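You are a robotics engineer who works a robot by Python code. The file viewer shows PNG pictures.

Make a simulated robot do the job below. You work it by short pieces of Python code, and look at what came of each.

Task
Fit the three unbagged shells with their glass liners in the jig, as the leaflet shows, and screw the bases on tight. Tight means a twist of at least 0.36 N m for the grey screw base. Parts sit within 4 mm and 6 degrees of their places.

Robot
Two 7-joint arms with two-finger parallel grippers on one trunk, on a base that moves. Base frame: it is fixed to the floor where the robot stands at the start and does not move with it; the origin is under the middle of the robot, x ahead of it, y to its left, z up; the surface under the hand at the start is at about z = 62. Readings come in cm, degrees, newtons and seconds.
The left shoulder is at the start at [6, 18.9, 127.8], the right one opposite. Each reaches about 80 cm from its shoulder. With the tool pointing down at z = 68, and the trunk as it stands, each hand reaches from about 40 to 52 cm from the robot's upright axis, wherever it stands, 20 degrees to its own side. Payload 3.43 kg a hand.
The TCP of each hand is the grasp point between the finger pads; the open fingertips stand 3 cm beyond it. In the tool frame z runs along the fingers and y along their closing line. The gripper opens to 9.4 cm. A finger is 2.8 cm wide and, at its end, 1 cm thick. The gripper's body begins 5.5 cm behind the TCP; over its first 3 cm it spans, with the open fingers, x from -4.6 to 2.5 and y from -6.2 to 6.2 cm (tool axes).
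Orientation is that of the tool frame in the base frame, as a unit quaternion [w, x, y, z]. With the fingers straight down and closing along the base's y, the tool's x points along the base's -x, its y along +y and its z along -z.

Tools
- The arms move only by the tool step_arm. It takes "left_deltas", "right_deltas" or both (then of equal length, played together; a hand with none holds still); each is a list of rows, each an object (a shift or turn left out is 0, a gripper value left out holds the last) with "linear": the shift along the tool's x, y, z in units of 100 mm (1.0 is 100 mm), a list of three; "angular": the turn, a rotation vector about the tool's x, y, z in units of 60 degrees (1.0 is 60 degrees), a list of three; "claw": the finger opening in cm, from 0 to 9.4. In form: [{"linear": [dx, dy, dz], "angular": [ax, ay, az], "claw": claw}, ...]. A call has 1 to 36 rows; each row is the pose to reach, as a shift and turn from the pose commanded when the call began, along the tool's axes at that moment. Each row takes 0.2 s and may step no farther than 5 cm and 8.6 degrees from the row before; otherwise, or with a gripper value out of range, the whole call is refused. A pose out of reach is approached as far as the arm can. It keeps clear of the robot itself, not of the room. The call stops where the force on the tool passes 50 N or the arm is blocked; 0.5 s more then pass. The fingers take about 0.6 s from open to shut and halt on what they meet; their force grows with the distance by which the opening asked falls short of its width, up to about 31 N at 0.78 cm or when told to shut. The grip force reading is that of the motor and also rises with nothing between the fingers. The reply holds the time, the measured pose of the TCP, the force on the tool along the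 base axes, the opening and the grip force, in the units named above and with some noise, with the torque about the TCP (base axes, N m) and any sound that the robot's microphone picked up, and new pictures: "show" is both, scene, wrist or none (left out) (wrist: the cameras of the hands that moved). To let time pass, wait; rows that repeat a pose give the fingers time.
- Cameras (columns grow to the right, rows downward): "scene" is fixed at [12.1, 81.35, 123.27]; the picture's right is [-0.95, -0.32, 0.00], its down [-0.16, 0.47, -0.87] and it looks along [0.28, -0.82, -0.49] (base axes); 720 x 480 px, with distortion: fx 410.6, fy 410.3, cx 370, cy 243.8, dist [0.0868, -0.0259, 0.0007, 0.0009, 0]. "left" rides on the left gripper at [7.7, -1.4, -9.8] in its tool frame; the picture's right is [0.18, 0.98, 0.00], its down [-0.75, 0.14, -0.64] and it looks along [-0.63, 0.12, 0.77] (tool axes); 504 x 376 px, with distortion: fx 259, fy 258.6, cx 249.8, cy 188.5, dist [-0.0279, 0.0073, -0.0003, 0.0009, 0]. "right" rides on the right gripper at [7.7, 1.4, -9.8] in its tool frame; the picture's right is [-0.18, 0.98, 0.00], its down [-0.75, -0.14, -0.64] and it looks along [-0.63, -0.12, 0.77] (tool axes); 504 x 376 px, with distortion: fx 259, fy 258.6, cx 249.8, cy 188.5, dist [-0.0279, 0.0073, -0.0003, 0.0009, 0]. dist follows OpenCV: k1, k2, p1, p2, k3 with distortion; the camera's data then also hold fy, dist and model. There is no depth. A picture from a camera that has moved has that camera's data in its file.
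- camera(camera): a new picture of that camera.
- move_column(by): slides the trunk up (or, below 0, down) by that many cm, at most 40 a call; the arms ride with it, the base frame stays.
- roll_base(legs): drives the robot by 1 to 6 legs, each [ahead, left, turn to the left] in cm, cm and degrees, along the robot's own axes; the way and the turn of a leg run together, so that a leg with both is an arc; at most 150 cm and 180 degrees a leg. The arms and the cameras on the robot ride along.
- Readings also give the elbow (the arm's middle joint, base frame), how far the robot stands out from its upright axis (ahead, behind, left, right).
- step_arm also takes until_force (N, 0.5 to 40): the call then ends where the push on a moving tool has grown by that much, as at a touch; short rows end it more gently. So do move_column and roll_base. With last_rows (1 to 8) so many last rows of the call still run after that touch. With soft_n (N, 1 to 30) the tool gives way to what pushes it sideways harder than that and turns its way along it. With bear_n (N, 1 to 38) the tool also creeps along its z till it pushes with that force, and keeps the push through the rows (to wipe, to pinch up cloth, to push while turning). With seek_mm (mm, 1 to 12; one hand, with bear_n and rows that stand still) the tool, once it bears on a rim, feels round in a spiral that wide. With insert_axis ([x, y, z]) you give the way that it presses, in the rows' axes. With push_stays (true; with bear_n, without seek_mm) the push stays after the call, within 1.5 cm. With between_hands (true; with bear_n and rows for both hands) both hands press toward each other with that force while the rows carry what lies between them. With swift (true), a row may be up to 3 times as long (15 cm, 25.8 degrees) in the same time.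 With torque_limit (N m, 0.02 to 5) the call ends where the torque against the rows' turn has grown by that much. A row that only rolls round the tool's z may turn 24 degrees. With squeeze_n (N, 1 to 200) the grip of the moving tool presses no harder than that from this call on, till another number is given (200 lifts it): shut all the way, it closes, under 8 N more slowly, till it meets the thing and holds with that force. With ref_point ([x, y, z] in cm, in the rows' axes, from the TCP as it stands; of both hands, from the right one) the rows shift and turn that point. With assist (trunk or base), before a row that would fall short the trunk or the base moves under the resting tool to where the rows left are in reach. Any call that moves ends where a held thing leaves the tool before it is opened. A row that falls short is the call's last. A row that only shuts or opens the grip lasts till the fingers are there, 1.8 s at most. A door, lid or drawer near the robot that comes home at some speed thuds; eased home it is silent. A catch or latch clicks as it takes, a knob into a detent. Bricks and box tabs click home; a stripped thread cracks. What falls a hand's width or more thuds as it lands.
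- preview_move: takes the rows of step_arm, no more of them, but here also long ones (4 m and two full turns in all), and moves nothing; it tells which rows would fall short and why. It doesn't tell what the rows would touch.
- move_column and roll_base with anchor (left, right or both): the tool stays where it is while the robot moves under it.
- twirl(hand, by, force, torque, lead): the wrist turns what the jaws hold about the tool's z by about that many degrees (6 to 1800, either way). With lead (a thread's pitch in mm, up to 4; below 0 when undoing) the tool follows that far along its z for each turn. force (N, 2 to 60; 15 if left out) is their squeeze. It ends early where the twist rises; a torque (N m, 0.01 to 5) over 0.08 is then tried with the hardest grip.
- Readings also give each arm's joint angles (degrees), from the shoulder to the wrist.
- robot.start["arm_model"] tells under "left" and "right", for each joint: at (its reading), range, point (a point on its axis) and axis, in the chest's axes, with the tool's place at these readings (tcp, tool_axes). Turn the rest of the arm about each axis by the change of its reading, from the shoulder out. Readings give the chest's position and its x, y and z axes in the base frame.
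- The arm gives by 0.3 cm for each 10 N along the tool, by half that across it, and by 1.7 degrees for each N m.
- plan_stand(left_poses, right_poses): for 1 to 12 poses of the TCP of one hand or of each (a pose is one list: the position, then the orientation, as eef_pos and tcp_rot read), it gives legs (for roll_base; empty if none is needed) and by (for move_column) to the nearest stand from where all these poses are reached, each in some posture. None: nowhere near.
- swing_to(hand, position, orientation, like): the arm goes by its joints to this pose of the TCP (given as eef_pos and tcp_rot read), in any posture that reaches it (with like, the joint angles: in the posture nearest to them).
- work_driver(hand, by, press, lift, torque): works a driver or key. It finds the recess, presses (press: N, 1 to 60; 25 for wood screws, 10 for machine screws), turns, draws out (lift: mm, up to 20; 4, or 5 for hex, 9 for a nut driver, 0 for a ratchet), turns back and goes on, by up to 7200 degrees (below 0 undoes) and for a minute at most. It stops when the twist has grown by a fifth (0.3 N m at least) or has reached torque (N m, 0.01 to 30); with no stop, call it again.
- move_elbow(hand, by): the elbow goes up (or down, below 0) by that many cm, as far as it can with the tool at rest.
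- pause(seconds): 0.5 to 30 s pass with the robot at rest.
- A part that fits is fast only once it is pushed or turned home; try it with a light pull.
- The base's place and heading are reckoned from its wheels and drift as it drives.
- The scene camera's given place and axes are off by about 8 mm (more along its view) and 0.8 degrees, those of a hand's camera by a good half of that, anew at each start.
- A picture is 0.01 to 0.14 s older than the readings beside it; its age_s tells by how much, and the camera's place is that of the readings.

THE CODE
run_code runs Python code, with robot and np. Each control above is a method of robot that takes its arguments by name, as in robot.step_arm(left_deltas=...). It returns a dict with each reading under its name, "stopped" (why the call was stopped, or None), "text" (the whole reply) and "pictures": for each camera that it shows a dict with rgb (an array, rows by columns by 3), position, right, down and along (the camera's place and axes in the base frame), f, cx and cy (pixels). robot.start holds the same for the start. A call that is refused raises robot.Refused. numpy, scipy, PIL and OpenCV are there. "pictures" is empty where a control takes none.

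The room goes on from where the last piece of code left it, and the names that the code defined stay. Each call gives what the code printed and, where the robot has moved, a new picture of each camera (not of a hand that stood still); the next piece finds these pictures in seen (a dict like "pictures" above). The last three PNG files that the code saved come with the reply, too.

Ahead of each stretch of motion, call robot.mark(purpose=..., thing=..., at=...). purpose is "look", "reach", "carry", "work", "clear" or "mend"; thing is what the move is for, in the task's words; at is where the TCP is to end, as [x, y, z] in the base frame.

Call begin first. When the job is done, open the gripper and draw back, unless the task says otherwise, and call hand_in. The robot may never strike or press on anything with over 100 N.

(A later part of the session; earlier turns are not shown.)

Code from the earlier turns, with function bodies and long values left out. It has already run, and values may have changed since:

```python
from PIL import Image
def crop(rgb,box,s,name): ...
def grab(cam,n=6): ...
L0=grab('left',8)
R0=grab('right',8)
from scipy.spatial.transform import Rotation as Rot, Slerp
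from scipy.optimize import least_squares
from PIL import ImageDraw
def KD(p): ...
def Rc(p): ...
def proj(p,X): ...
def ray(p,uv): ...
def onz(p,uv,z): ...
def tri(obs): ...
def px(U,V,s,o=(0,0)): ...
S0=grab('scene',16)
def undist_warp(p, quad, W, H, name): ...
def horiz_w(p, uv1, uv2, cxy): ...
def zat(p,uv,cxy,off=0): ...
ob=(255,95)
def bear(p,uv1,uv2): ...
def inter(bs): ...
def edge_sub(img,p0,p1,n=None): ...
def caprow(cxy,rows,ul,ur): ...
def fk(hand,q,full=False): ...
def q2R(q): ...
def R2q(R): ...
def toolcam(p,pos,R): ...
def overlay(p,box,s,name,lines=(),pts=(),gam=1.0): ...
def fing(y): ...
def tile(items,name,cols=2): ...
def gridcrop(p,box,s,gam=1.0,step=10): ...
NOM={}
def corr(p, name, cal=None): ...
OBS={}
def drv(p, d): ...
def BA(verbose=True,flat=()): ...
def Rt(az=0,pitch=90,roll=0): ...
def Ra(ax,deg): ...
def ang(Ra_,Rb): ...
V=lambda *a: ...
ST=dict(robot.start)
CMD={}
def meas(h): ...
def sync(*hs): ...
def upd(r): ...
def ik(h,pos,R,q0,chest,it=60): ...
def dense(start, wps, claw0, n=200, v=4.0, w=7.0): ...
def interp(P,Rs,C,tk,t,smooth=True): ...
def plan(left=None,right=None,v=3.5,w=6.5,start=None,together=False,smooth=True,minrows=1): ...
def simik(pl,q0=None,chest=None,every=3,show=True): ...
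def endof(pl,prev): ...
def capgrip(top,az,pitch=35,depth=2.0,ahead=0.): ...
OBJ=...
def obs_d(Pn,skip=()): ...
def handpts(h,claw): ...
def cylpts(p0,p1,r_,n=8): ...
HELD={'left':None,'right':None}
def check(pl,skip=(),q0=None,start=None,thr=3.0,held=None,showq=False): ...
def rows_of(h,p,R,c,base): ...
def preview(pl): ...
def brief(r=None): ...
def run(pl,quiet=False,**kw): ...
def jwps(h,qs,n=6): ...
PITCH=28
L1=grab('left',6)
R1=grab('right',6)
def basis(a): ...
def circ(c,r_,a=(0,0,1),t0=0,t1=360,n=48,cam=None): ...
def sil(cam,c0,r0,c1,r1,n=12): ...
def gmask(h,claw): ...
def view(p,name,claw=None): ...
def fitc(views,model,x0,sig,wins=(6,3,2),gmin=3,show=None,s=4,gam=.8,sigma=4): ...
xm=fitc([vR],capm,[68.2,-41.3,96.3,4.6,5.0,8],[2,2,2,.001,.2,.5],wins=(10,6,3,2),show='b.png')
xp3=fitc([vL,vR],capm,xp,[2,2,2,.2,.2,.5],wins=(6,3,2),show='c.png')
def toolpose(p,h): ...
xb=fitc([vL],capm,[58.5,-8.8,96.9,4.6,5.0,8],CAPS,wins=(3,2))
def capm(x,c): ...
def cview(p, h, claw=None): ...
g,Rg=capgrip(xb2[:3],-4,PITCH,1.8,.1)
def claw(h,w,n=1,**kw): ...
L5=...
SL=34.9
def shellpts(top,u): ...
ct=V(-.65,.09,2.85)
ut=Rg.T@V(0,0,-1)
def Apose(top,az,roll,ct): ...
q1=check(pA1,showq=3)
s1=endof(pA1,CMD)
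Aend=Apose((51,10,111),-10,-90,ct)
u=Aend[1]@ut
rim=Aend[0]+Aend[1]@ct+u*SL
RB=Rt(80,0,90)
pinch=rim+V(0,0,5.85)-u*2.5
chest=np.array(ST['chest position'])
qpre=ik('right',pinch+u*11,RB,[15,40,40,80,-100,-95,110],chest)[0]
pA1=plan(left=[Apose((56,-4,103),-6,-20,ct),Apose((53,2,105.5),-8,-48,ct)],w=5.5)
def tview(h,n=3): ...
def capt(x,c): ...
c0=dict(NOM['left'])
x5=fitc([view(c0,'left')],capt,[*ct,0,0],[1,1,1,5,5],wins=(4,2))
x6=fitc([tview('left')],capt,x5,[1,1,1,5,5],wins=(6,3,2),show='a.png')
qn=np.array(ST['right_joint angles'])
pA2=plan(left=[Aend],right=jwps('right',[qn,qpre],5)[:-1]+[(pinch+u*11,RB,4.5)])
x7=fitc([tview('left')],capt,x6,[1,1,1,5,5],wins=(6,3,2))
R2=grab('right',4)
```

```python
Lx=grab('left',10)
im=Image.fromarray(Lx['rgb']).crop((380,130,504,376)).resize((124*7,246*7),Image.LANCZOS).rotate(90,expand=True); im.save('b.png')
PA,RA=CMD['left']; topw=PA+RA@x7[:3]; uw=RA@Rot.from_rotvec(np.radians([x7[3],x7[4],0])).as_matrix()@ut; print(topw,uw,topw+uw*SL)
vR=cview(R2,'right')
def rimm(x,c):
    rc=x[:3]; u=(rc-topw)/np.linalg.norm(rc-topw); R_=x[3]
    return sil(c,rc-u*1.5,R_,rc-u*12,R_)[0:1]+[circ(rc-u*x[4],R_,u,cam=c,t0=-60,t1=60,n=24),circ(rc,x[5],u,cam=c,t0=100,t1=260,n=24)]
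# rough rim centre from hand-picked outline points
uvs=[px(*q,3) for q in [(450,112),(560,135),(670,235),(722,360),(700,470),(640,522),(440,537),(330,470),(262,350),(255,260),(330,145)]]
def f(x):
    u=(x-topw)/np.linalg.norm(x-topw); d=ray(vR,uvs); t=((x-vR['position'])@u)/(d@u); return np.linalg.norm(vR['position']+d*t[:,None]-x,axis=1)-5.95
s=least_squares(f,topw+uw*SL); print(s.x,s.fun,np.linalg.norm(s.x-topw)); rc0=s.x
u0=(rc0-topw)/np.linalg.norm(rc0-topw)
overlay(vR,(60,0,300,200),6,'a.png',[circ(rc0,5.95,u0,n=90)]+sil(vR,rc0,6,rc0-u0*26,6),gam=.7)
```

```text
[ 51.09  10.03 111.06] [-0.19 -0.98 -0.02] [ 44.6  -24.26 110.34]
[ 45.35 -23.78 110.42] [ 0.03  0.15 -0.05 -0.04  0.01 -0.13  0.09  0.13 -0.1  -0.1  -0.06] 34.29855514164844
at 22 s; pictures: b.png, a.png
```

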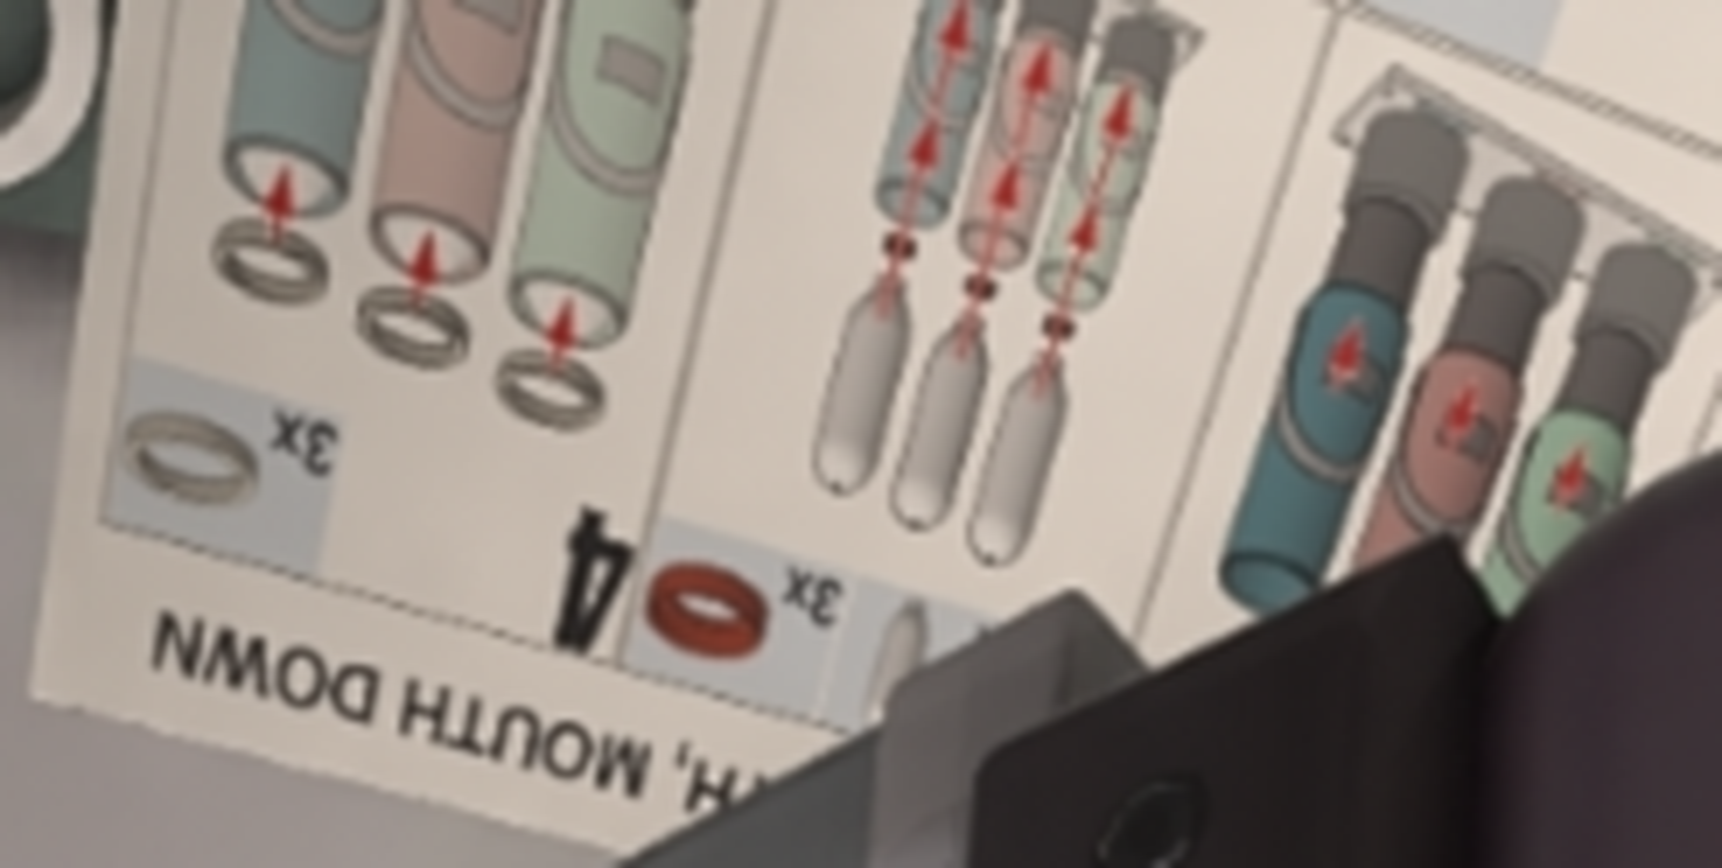

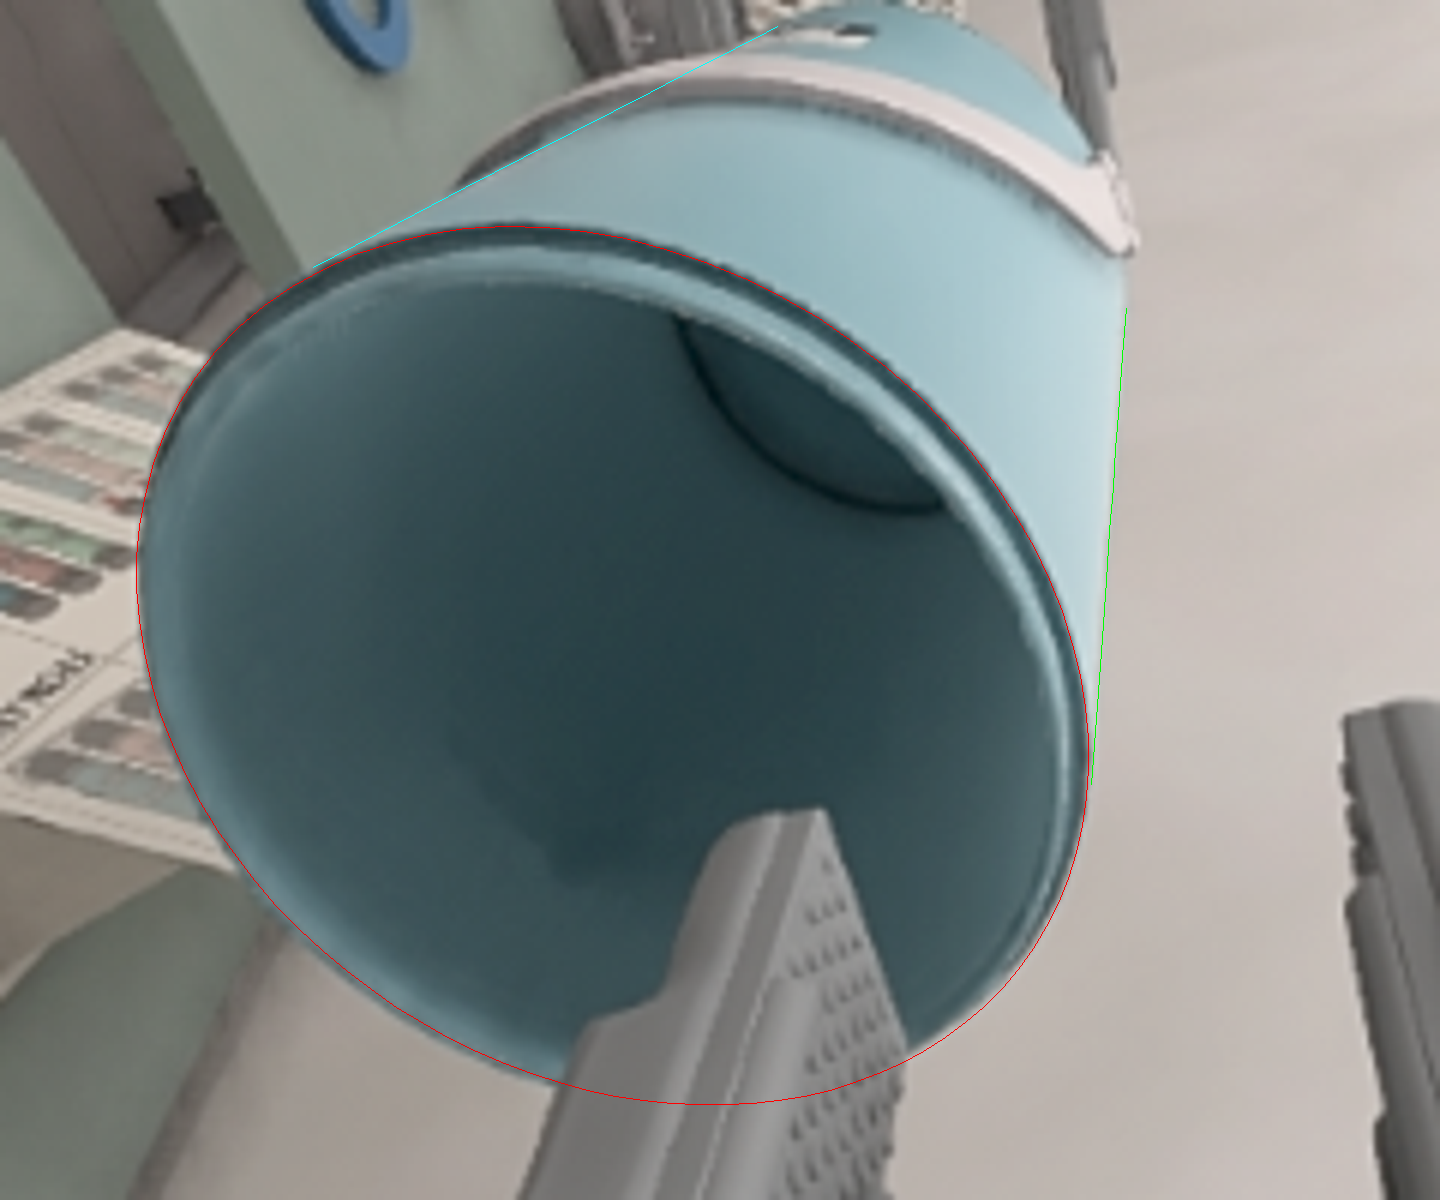

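```python
def pinchpose(rc,u,rad,sgn=1,depth=1.9,rr=5.67):
    rad=np.array(rad,float); rad=rad-u*(u@rad); rad/=np.linalg.norm(rad); z=-u; y=sgn*rad
    return rc+rad*rr-u*depth,np.c_[np.cross(y,z),y,z]
print(RB[:,1])
pp,RP=pinchpose(rc0,u0,(0,0,1),sgn=np.sign(RB[2,1])); print(pp,ang(RP,RB))
robot.mark(purpose='reach',thing='blue shell rim',at=pp.tolist())
pl=plan(right=[(pp+u0*6,RP,4.0),(pp,RP,3.5)],v=2.5); run(pl)
R3=grab('right',2)
claw('right',0,1)
```

```text
[-0.  0.  1.]
[ 45.65 -22.01 116.12] 1.1411554672130932
t 23.8 stopped None
  left [ 48.25  11.26 110.93] dcmd [-0.1   0.02 -0.16] 0.3deg F [-0.2, 0.1, -2.4] T [0.42, 0.01, 0.0] w 9.28 30.1 q [48, 38, 48, 74, -86, -89, 110]
  right [ 45.42 -22.01 116.27] dcmd [-0.23  0.    0.15] 0.2deg F [0.5, 0.1, -0.1] T [-0.03, 0.02, 0.02] w 3.44 0.0 q [0, 40, 24, 102, -80, -89, 104]
  > right joints allow a turn about the tool's z of: [70.0, -290.0]
t 24.7 stopped None
  left [ 48.24  11.24 110.96] dcmd [-0.11 -0.   -0.13] 0.7deg F [0.8, 0.0, -1.4] T [-0.11, -0.3, 0.0] w 9.28 30.8 q [48, 38, 48, 74, -86, -89, 110]
  right [ 45.73 -21.84 116.33] dcmd [0.08 0.17 0.21] 0.7deg F [0.6, 0.0, 0.2] T [0.14, 0.33, 0.03] w 0.85 31.4 q [0, 40, 24, 102, -80, -89, 105]
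  > left_mean force: [0.28, -0.05, -2.17]
  > right_mean force: [-0.1, -0.13, -0.14]
  > right joints allow a turn about the tool's z of: [70.0, -290.0]
at 25 s; pictures: scene, right
```

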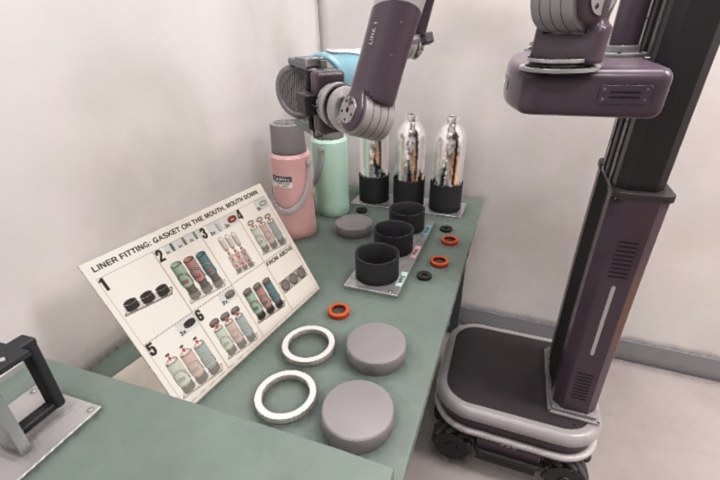

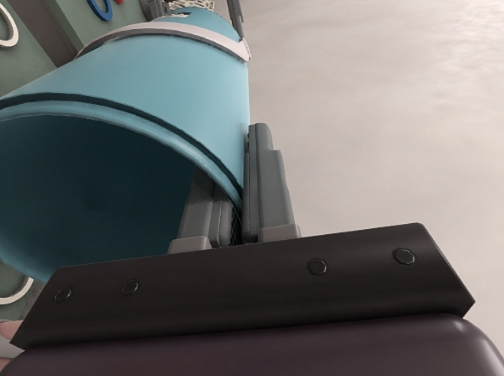

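```python
def raycyl(c,uv,p0,u,R_):
    d=ray(c,uv)[0]; o=c['position']-p0; dp=d-u*(d@u); op=o-u*(o@u); A=dp@dp;B=2*dp@op;C=op@op-R_**2; disc=B*B-4*A*C
    t=(-B-np.sqrt(max(disc,0)))/(2*A); X=c['position']+d*t; rad=(X-p0)-u*((X-p0)@u); return X,rad/np.linalg.norm(rad),(X-p0)@u
for uv in [px(790,35,6,(60,0)),px(870,32,6,(60,0))]: print(raycyl(vR,uv,rc0,u0,5.95))
print('pivot',raycyl(vR,px(1125,205,6,(60,0)),rc0,u0,6.4))
# bail edge points (edge nearest the open end)
bp=[raycyl(vR,px(*q,6,(60,0)),rc0,u0,6.25) for q in [(560,132),(640,108),(720,100),(800,108),(900,132),(1000,175),(1080,228)]]
e1=V(0,0,1)-u0*u0[2];e1/=np.linalg.norm(e1); e2=np.cross(u0,e1)
for X,rad,hh in bp: print(round(np.degrees(np.arctan2(rad@e2,rad@e1)),1),round(hh,1))
print(e2)
```

```text
(array([ 42.9 ,  -2.71, 111.09]), array([-0.98,  0.17,  0.05]), np.float64(-20.372927449628584))
(array([ 43.25,  -2.34, 112.66]), array([-0.94,  0.15,  0.31]), np.float64(-20.821702906653208))
pivot (array([ 48.28,  -0.19, 117.18]), array([-0.17,  0.01,  0.99]), np.float64(-23.87311632315406))
86.8 -4.7
81.4 -6.5
73.5 -7.5
64.3 -8.1
52.2 -9.4
37.6 -11.6
21.0 -15.0
[-0.99  0.17 -0.  ]
at 25 s; pictures: none, as the robot has not moved
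```

```python
PB,RBc=CMD['right']
SH=dict(rc=RBc.T@(rc0-PB),u=RBc.T@u0,lab=RBc.T@(np.cos(np.radians(105))*e1+np.sin(np.radians(105))*e2)); print(SH)
def shell_pose(SH,xy,ztop,labaz=179):
    # tool pose that holds the shell upright (cap down), cap face at ztop
    u=SH['u']; l=SH['lab']-u*(u@SH['lab']); l/=np.linalg.norm(l); A=np.c_[l,np.cross(u,l),u]
    lw=V(np.cos(np.radians(labaz)),np.sin(np.radians(labaz)),0); R=np.c_[lw,np.cross([0,0,1],lw),[0,0,1]]@A.T
    return V(xy[0],xy[1],ztop+34.3)-R@SH['rc'],R
HELD['left']=None; HELD['right']=shellpts(SH['rc']-SH['u']*34.3,SH['u'])
PA,RA=CMD['left']; aA=Ra('z',-10)@V(1,0,0)
robot.mark(purpose='clear',thing='blue shell cap',at=(PA-u0*5-aA*5).tolist())
pl=plan(left=[(PA,RA,9.4),(PA-u0*2.5-aA*1.5,RA),(PA-u0*5-aA*6,RA)],v=3); 
qn=np.array(ST['right_joint angles'])
over=shell_pose(SH,(40.0,-36.3),74)
qs=[qn,V(-8,32,28,106,-42,-68,98),V(-17,26,30,110,-3,-32,86),V(-19,28,26,110,0,-4,66)]
for q in qs: T,A=fk('right',q); print(T+ST['chest position'],A[:,2],T+ST['chest position']+A@(SH['rc']-SH['u']*34.3))
pB=plan(right=jwps('right',qs,2)+[over],start=endof(pl,CMD)); check(pB,start=endof(pl,CMD),showq=3)
```

```text
{'rc': array([ 0.  , -5.67, -1.9 ]), 'u': array([-0.,  0., -1.]), 'lab': array([ 0.97, -0.26,  0.  ])}
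[ 45.53 -21.57 116.6 ] [0.17 0.99 0.02] [ 50.85  10.49 111.59]
[ 53.17 -22.58 114.32] [ 0.67  0.72 -0.2 ] [ 74.11  -0.19 102.38]
[ 50.56 -27.86 105.99] [ 0.68  0.24 -0.69] [ 69.06 -21.99  79.42]
[ 44.02 -28.99 101.59] [ 0.32  0.11 -0.94] [ 50.69 -29.2   69.38]
right 0 [ 46. -22. 116.] [ -0.  40.  24. 101. -78. -88. 104.] 0.0 0.0
right 3 [ 51. -21. 116.] [ -5.  36.  25. 105. -58. -77. 101.] 0.0 0.0
right 6 [ 53. -23. 114.] [ -9.  33.  25. 109. -39. -66.  97.] 0.0 0.0
right 9 [ 54. -25. 110.] [-13.  31.  25. 111. -22. -50.  91.] 0.0 0.0
right 12 [ 51. -28. 106.] [-17.  29.  24. 114.  -4. -34.  87.] 0.0 0.0
right 15 [ 47. -28. 103.] [-18.  31.  22. 114.  -1. -18.  75.] 0.0 0.0
right 18 [ 44. -29. 102.] [-19.  32.  18. 114.  -6.  -2.  69.] 0.0 0.0
right 21 [ 42. -30. 103.] [-18.  37.   4. 118.   1.  15.  47.] 0.0 0.0
right 24 [ 42. -31. 106.] [-17.  35.   1. 116.   0.  28.  33.] 0.0 0.0
rows 25 ikerr {'right': [0.0, 0.0]} near {('right', 'held', 'pink'): (-5.9, 11), ('right', 'held', 'cupB'): (-1.5, 19), ('right', 'held', 'cupP'): (0.9, 20)}
at 25 s; pictures: none, as the robot has not moved
```

```python
def swing_wps(z=0):
    return [(V(42.5,-22,116+z),Rt(68,20,90)),(V(40,-23,114+z),Rt(48,42,90)),(V(40,-24.1,112+z),Rt(28,58,88)),(V(41,-26.6,110.5+z),Rt(24,76,72))]
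pB=plan(right=swing_wps()+[over],start=endof(pl,CMD),w=6); check(pB,start=endof(pl,CMD),showq=2)
run(pl)
R4=grab('right',3); crop(R4['rgb'],(0,0,504,376),2,'a.png')
preview(pB)
```

```text
right 0 [ 45. -22. 116.] [  0.  39.  25. 103. -80. -87. 104.] 0.0 0.0
right 2 [ 44. -22. 116.] [ -1.  30.  25. 112. -76. -76. 103.] 0.0 0.0
right 4 [ 42. -22. 116.] [ -4.  21.  25. 120. -69. -65. 103.] 0.0 0.0
right 6 [ 41. -22. 115.] [ -9.  15.  25. 126. -59. -53. 104.] 0.0 0.0
right 8 [ 40. -23. 115.] [-15.   9.  25. 130. -48. -41. 104.] 0.0 0.0
right 10 [ 40. -23. 114.] [-20.   7.  25. 129. -37. -29. 106.] 0.0 0.0
right 12 [ 40. -24. 113.] [-26.   6.  26. 126. -20. -15. 104.] 0.0 0.0
right 14 [ 40. -24. 112.] [-28.   7.  26. 122.  11.  -4.  77.] 0.0 0.0
right 16 [ 41. -26. 111.] [-25.  27.  -6. 132.  -3.   8.  81.] 0.0 0.0
right 18 [ 41. -27. 110.] [-23.  31.  -6. 127.   1.  18.  67.] 0.0 0.0
right 20 [ 41. -29. 109.] [-21.  34.  -6. 123.   0.  24.  56.] 0.0 0.0
right 22 [ 42. -30. 107.] [-19.  37.  -6. 120.  -0.  27.  43.] 0.0 0.0
right 24 [ 42. -31. 106.] [-17.  39.  -6. 119.   0.  28.  33.] 0.0 0.0
rows 25 ikerr {'right': [0.0, 0.2]} near {}
t 26.6 stopped None
  left [ 43.17  17.33 111.1 ] dcmd [-0.11  0.12 -0.08] 0.1deg F [0.4, -1.1, 0.0] T [0.01, 0.01, -0.03] w 9.4 0.1 q [59, 41, 45, 71, -96, -93, 113]
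  right [ 45.63 -21.96 116.28] dcmd [-0.02  0.05  0.16] 1.1deg F [0.5, -0.7, 0.4] T [-0.5, 0.06, -0.01] w 0.85 30.8 q [0, 39, 24, 102, -80, -88, 105]
  > left joints allow a turn about the tool's z of: [300.0, -60.0]
PREVIEW every row is in reach
at 27 s; pictures: scene, left, a.png
```

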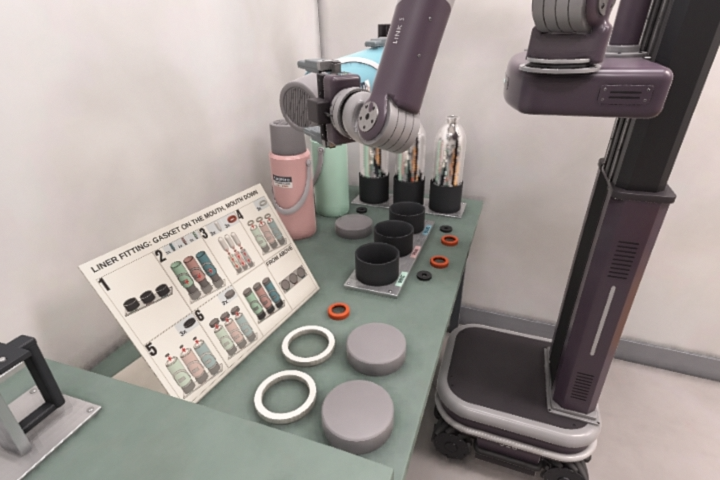

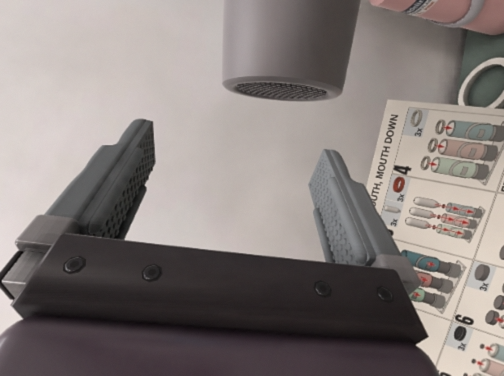

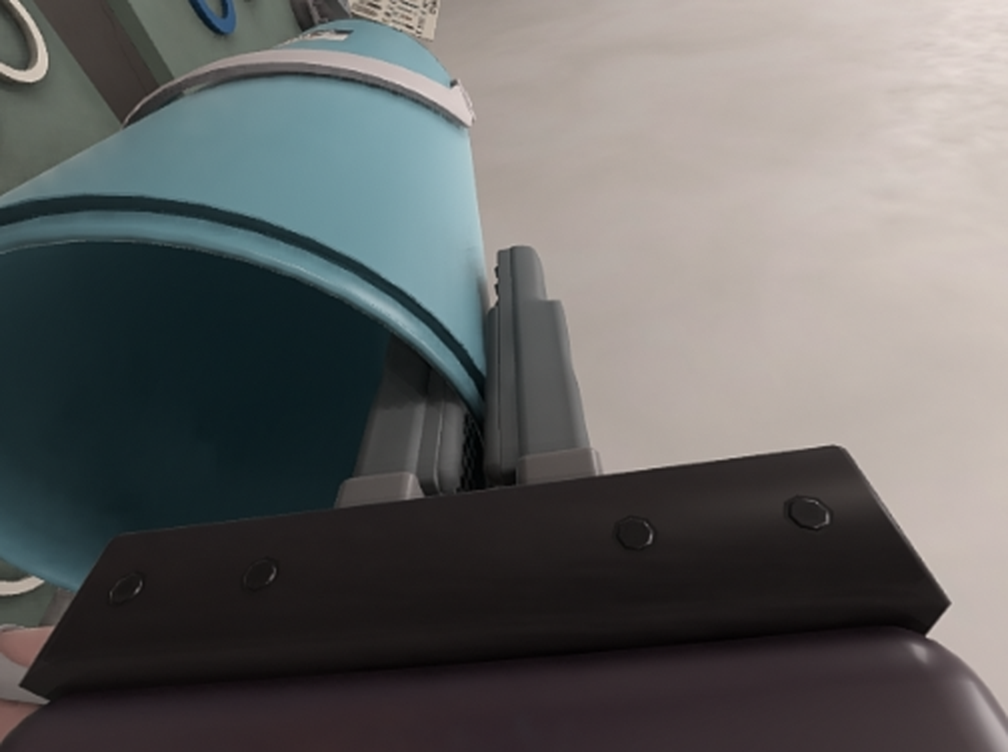

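```python
robot.mark(purpose='carry',thing='blue shell',at=(over[0]-V(0,0,11.5)).tolist())
pB=plan(right=swing_wps()+[over],w=6); run(pB)
R5=grab('right',4); S2=grab('scene',4); crop(R5['rgb'],(0,0,504,376),3,'a.png'); crop(S2['rgb'],(340,60,480,300),5,'b.png')
```

```text
t 32.5 stopped None
  left [ 43.14  17.33 111.08] dcmd [-0.14  0.12 -0.1 ] 0.1deg F [-0.4, 0.9, -0.8] T [0.02, 0.0, -0.01] w 9.4 0.1 q [59, 41, 45, 71, -96, -93, 113]
  right [ 41.48 -30.67 106.42] dcmd [-0.08  0.18  0.02] 0.3deg F [-0.5, 0.1, 0.3] T [0.15, -0.04, 0.0] w 0.85 31.2 q [-18, 35, 1, 116, 0, 28, 34]
  > right joints allow a turn about the tool's z of: [130.0, -200.0]
at 32 s; pictures: scene, right, a.png, b.png
```

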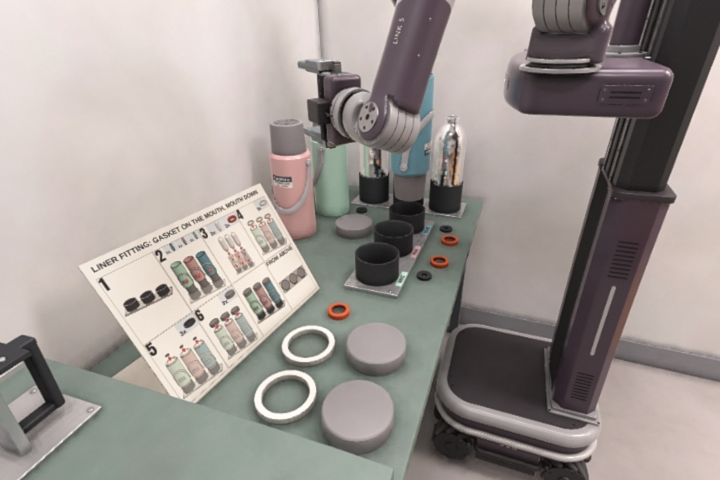

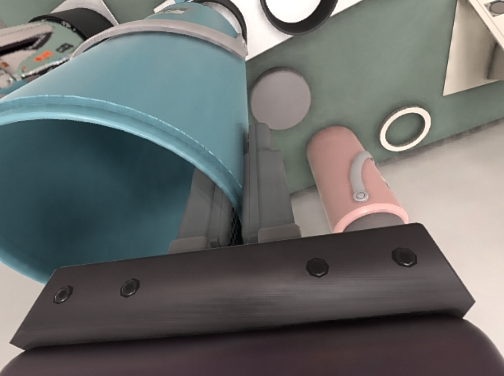

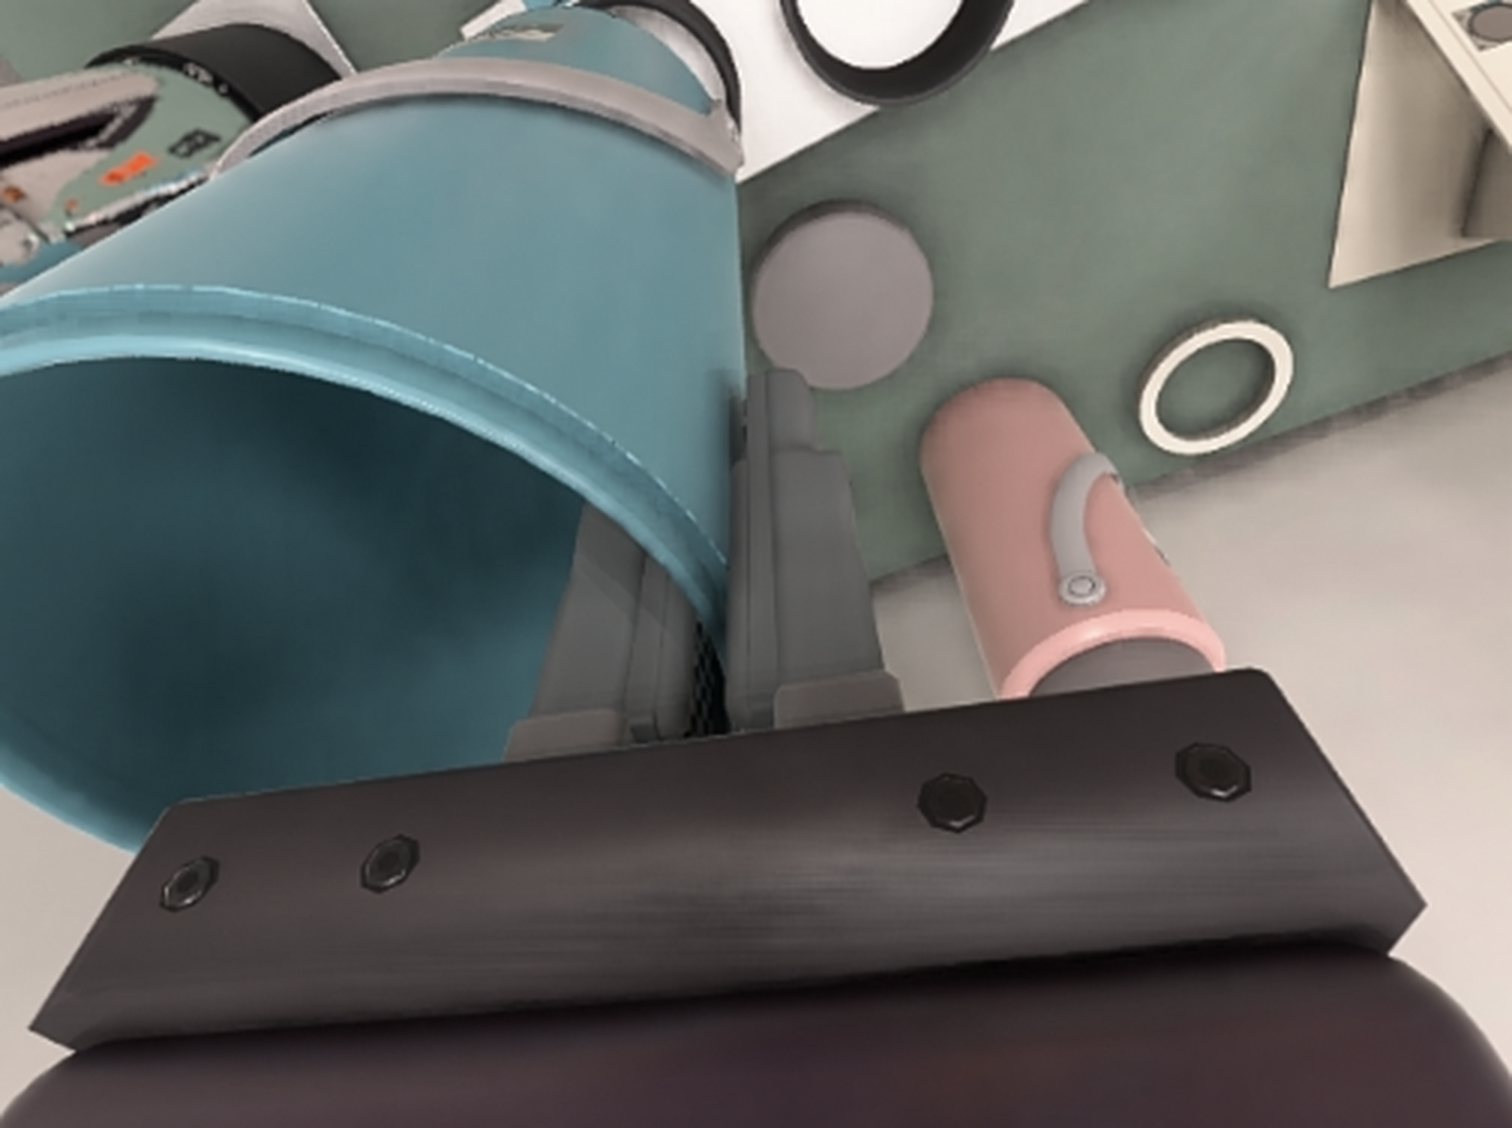

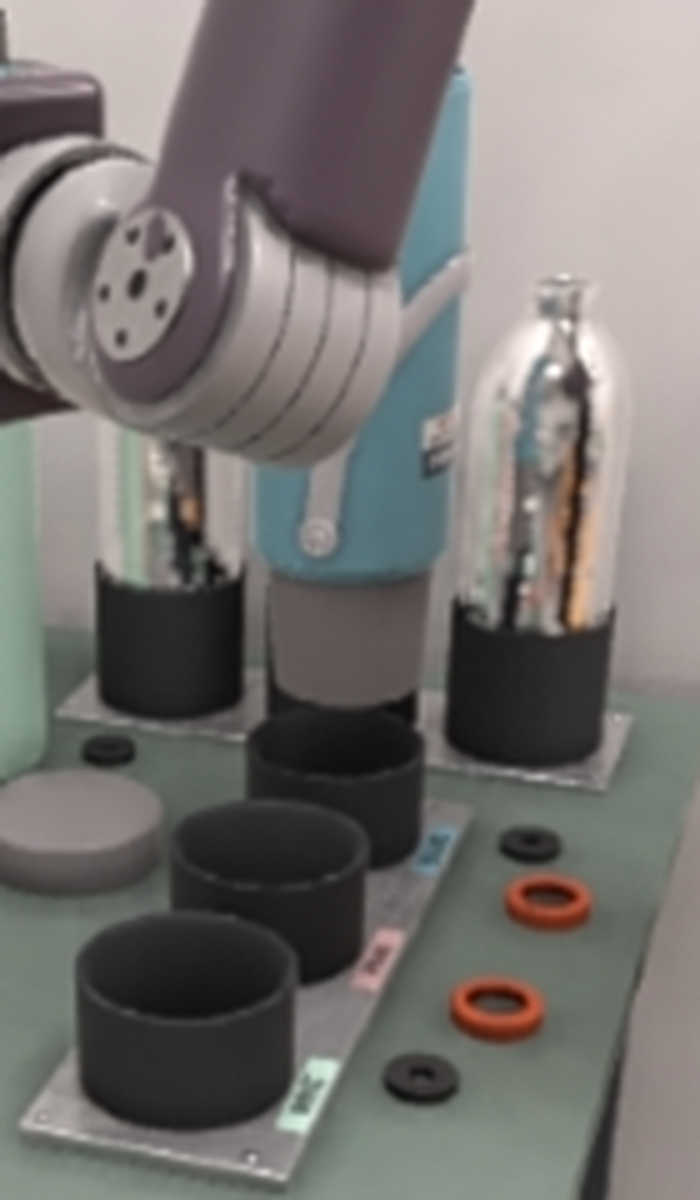

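```python
def cupm(x,c):
    top=x[:3]; ro,ri=x[3:5]
    return [circ(top,ro,cam=c,t0=105,t1=255,n=30),circ(top,ri,cam=c,t0=-70,t1=70,n=30)]
def cupm2(x,c):
    top=x[:3]; return cupm(x,c)+[circ(V(top[0],top[1],x[5]),x[3],cam=c,t0=-60,t1=60,n=24)]
v0L,v0R=view(L0,'left',9.4),view(R0,'right',9.4); vS=view(S0,'scene')
cM=fitc([v0L],cupm2,[39.9,-5.9,69.2,5.75,5.4,62.6],[1,1,1,.2,.2,.01],wins=(5,3,2),show='a.png')
cB=fitc([v0R],cupm2,[39.3,-35.3,69.2,5.75,5.4,62.6],[1,1,1,.2,.2,.01],wins=(5,3,2))
cP=fitc([v0L,v0R],cupm2,[39.6,-20.6,69.2,5.75,5.4,62.6],[1,1,1,.2,.2,1],wins=(5,3,2),show='b.png')
v5=cview(R5,'right')
cP5=fitc([v5],cupm,[40.1,-21.6,cP[2],cP[3],cP[4]],[1,1,.01,.01,.01],wins=(6,3,2),show='c.png')
```

```text
fit [40.24 -5.84 69.28  5.79  5.28 62.6 ] n 78 med 0.05 px
fit [ 39.66 -35.53  68.15   5.85   5.14  62.6 ] n 82 med 0.33 px
fit [ 39.8  -20.78  69.77   5.73   5.29  63.2 ] n 162 med 0.13 px
fit [ 39.37 -20.9   69.77   5.74   5.29] n 20 med 0.48 px
at 32 s; pictures: a.png, b.png, c.png
```

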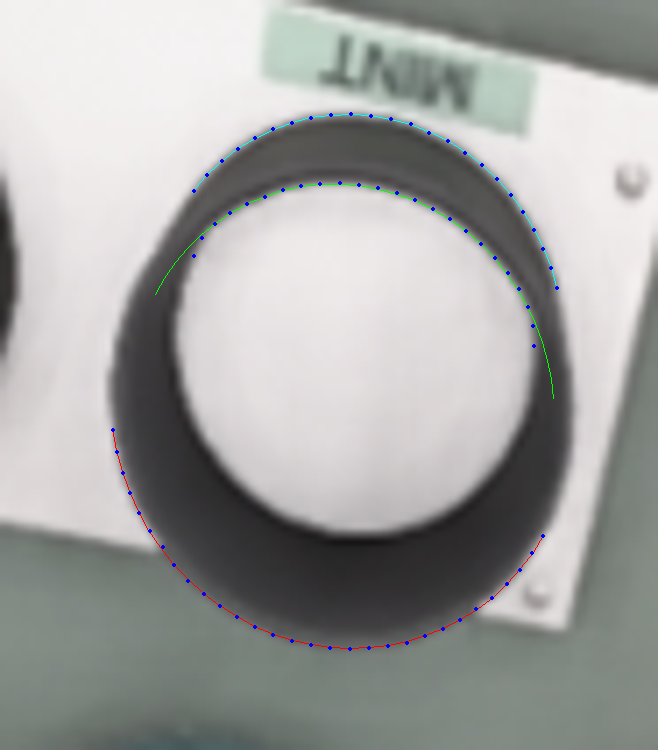

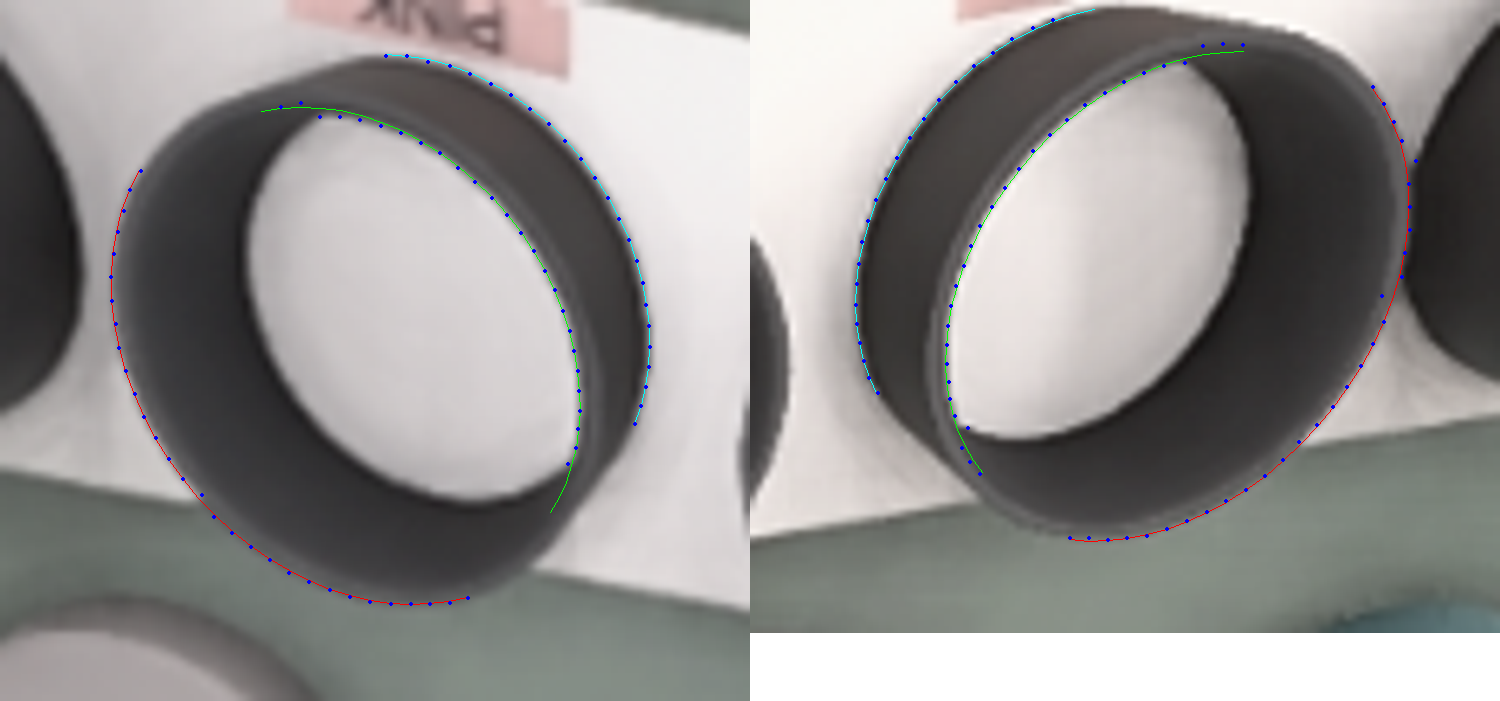

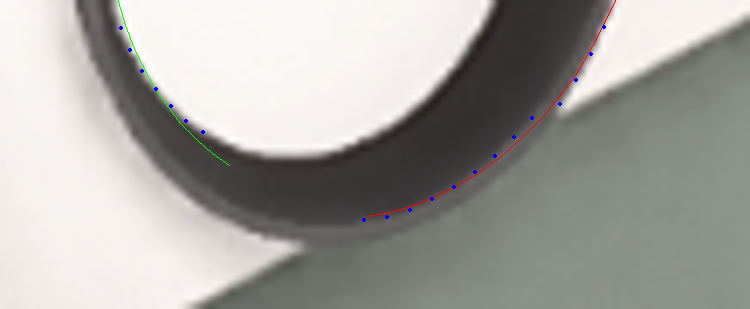

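```python
import io,contextlib
def rawc(p,h):
    c=dict(p); P_,R_=CMD[h]; n=NOM[h]; c['position']=P_+R_@n['position']
    for k in('right','down','along'): c[k]=R_@n[k]
    return c
R5r=rawc(R5,'right')
TILES=[]
def cobs(key,name,p,di,model,x0,sig,wins=(4,2,1.5),claw=9.4,zoff=0):
    c=view(p,name,claw)
    with contextlib.redirect_stdout(io.StringIO()): x=fitc([c],model,x0,sig,wins=wins)
    uv=proj(c,x[:3]+V(0,0,zoff))[0]; OBS[key]=[o for o in OBS.get(key,[]) if o[1] is not p]+[(name,p,uv,di)]
    Cs=model(x,c); U=np.vstack([proj(c,C) for C in Cs]); H,W=c['rgb'].shape[:2]
    box=(int(max(0,U[:,0].min()-6)),int(max(0,U[:,1].min()-6)),int(min(W,U[:,0].max()+6)),int(min(H,U[:,1].max()+6)))
    im=overlay(c,box,360/max(box[2]-box[0],box[3]-box[1]),None,Cs,gam=.7); ImageDraw.Draw(im).text((3,3),key+' '+name,fill='yellow'); TILES.append(im); print(key,name,x); return x
def cupo(x,c):
    top=x[:3]; b=top-V(0,0,6.6)
    return [circ(top,5.75,cam=c,t0=100,t1=260,n=30),circ(b,5.75,cam=c,t0=-70,t1=70,n=24)]+sil(c,top,5.75,b,5.75,6)
def basem(x,c):
    top=x[:3]; return [circ(top,x[3],cam=c,t0=95,t1=265,n=30),circ(top-V(0,0,x[4]),x[3],cam=c,t0=-75,t1=75,n=24)]
sg3=[1,1,1]
def init(name,p,uv,z): return onz(corr(p,name),uv,z)
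cobs('cupM','left',L0,0,cupo,[40.24,-5.84,69.3],sg3); cobs('cupM','scene',S0,0,cupo,init('scene',S0,px(830,555,2.2),69.3),sg3,(2,1.5))
cobs('cupP','left',L0,0,cupo,[39.9,-20.8,69.5],sg3); cobs('cupP','right',R0,0,cupo,[39.8,-20.8,69.5],sg3); cobs('cupP','right',R5r,1,cupo,[40.0,-21.3,69.4],[.5,.5,.01],claw=1)
cobs('cupB','right',R0,0,cupo,init('right',R0,px(882,178,3),69.3),sg3); cobs('cupB','left',L0,0,cupo,[39.5,-35.6,69.4],sg3)
for nm_,uv in(('blue',(381,318)),('pink',(220,192)),('mint',(504,110))): cobs('top'+nm_,'scene',S0,0,lambda x,c:capm(np.r_[x,4.6,5,8],c)[:2]+[circ(x,4.6,cam=c,t0=0,t1=360,n=40)],init('scene',S0,px(*uv,7,ob),96.9),[.5,.5,.5],(1.5,1.2))
cm3=lambda x,c:capm(np.r_[x,4.6,5,8],c)
cobs('topblue','left',L1,1,cm3,xb[:3],sg3); cobs('toppink','left',L1,1,cm3,xp3[:3],sg3,(2,1.5)); cobs('toppink','right',R1,1,cm3,xp3[:3],sg3); cobs('topmint','right',R1,1,cm3,xm[:3],sg3)
cobs('base3','right',R5r,1,basem,[*init('right',R5r,px(842,300,3),64.6),6.15,2.6],[1,1,.01,.3,.5],claw=1)
cobs('base3','left',L0,0,basem,[55.4,-30.35,64.6,6.15,2.6],[1,1,.01,.3,.5])
cobs('base3','right',R0,0,basem,[55.4,-30.35,64.6,6.15,2.6],[1,1,.01,.3,.5])
cobs('base1','left',L0,0,basem,[31.2,21.3,64.6,6.15,2.6],[1,1,.01,.3,.5])
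cobs('base1','scene',S0,0,basem,[31.2,21.3,64.6,6.15,2.6],[1,1,.01,.3,.5])
tile(TILES,'a.png',5)
```

```text
cupM left [40.15 -5.84 69.61]
cupM scene [39.8  -5.73 69.67]
cupP left [ 39.89 -20.82  69.6 ]
cupP right [ 39.78 -20.75  69.72]
cupP right [ 39.45 -21.31  69.4 ]
cupB right [ 39.57 -35.62  68.97]
cupB left [ 39.64 -35.82  69.6 ]
topblue scene [57.89 -7.71 96.94]
toppink scene [ 72.58 -23.03  96.72]
topmint scene [ 68.15 -41.37  96.77]
topblue left [58.62 -8.85 96.97]
toppink left [ 73.12 -23.97  96.88]
toppink right [ 72.85 -23.95  96.92]
topmint right [ 68.74 -42.78  96.95]
base3 right [ 55.78 -30.48  64.6    6.07   3.2 ]
base3 left [ 55.97 -30.2   64.6    6.16   3.  ]
base3 right [ 55.8  -29.86  64.6    6.14   2.96]
base1 left [31.72 21.48 64.6   6.    3.83]
base1 scene [31.46 20.88 64.6   6.17  3.18]
at 32 s; pictures: a.png
```

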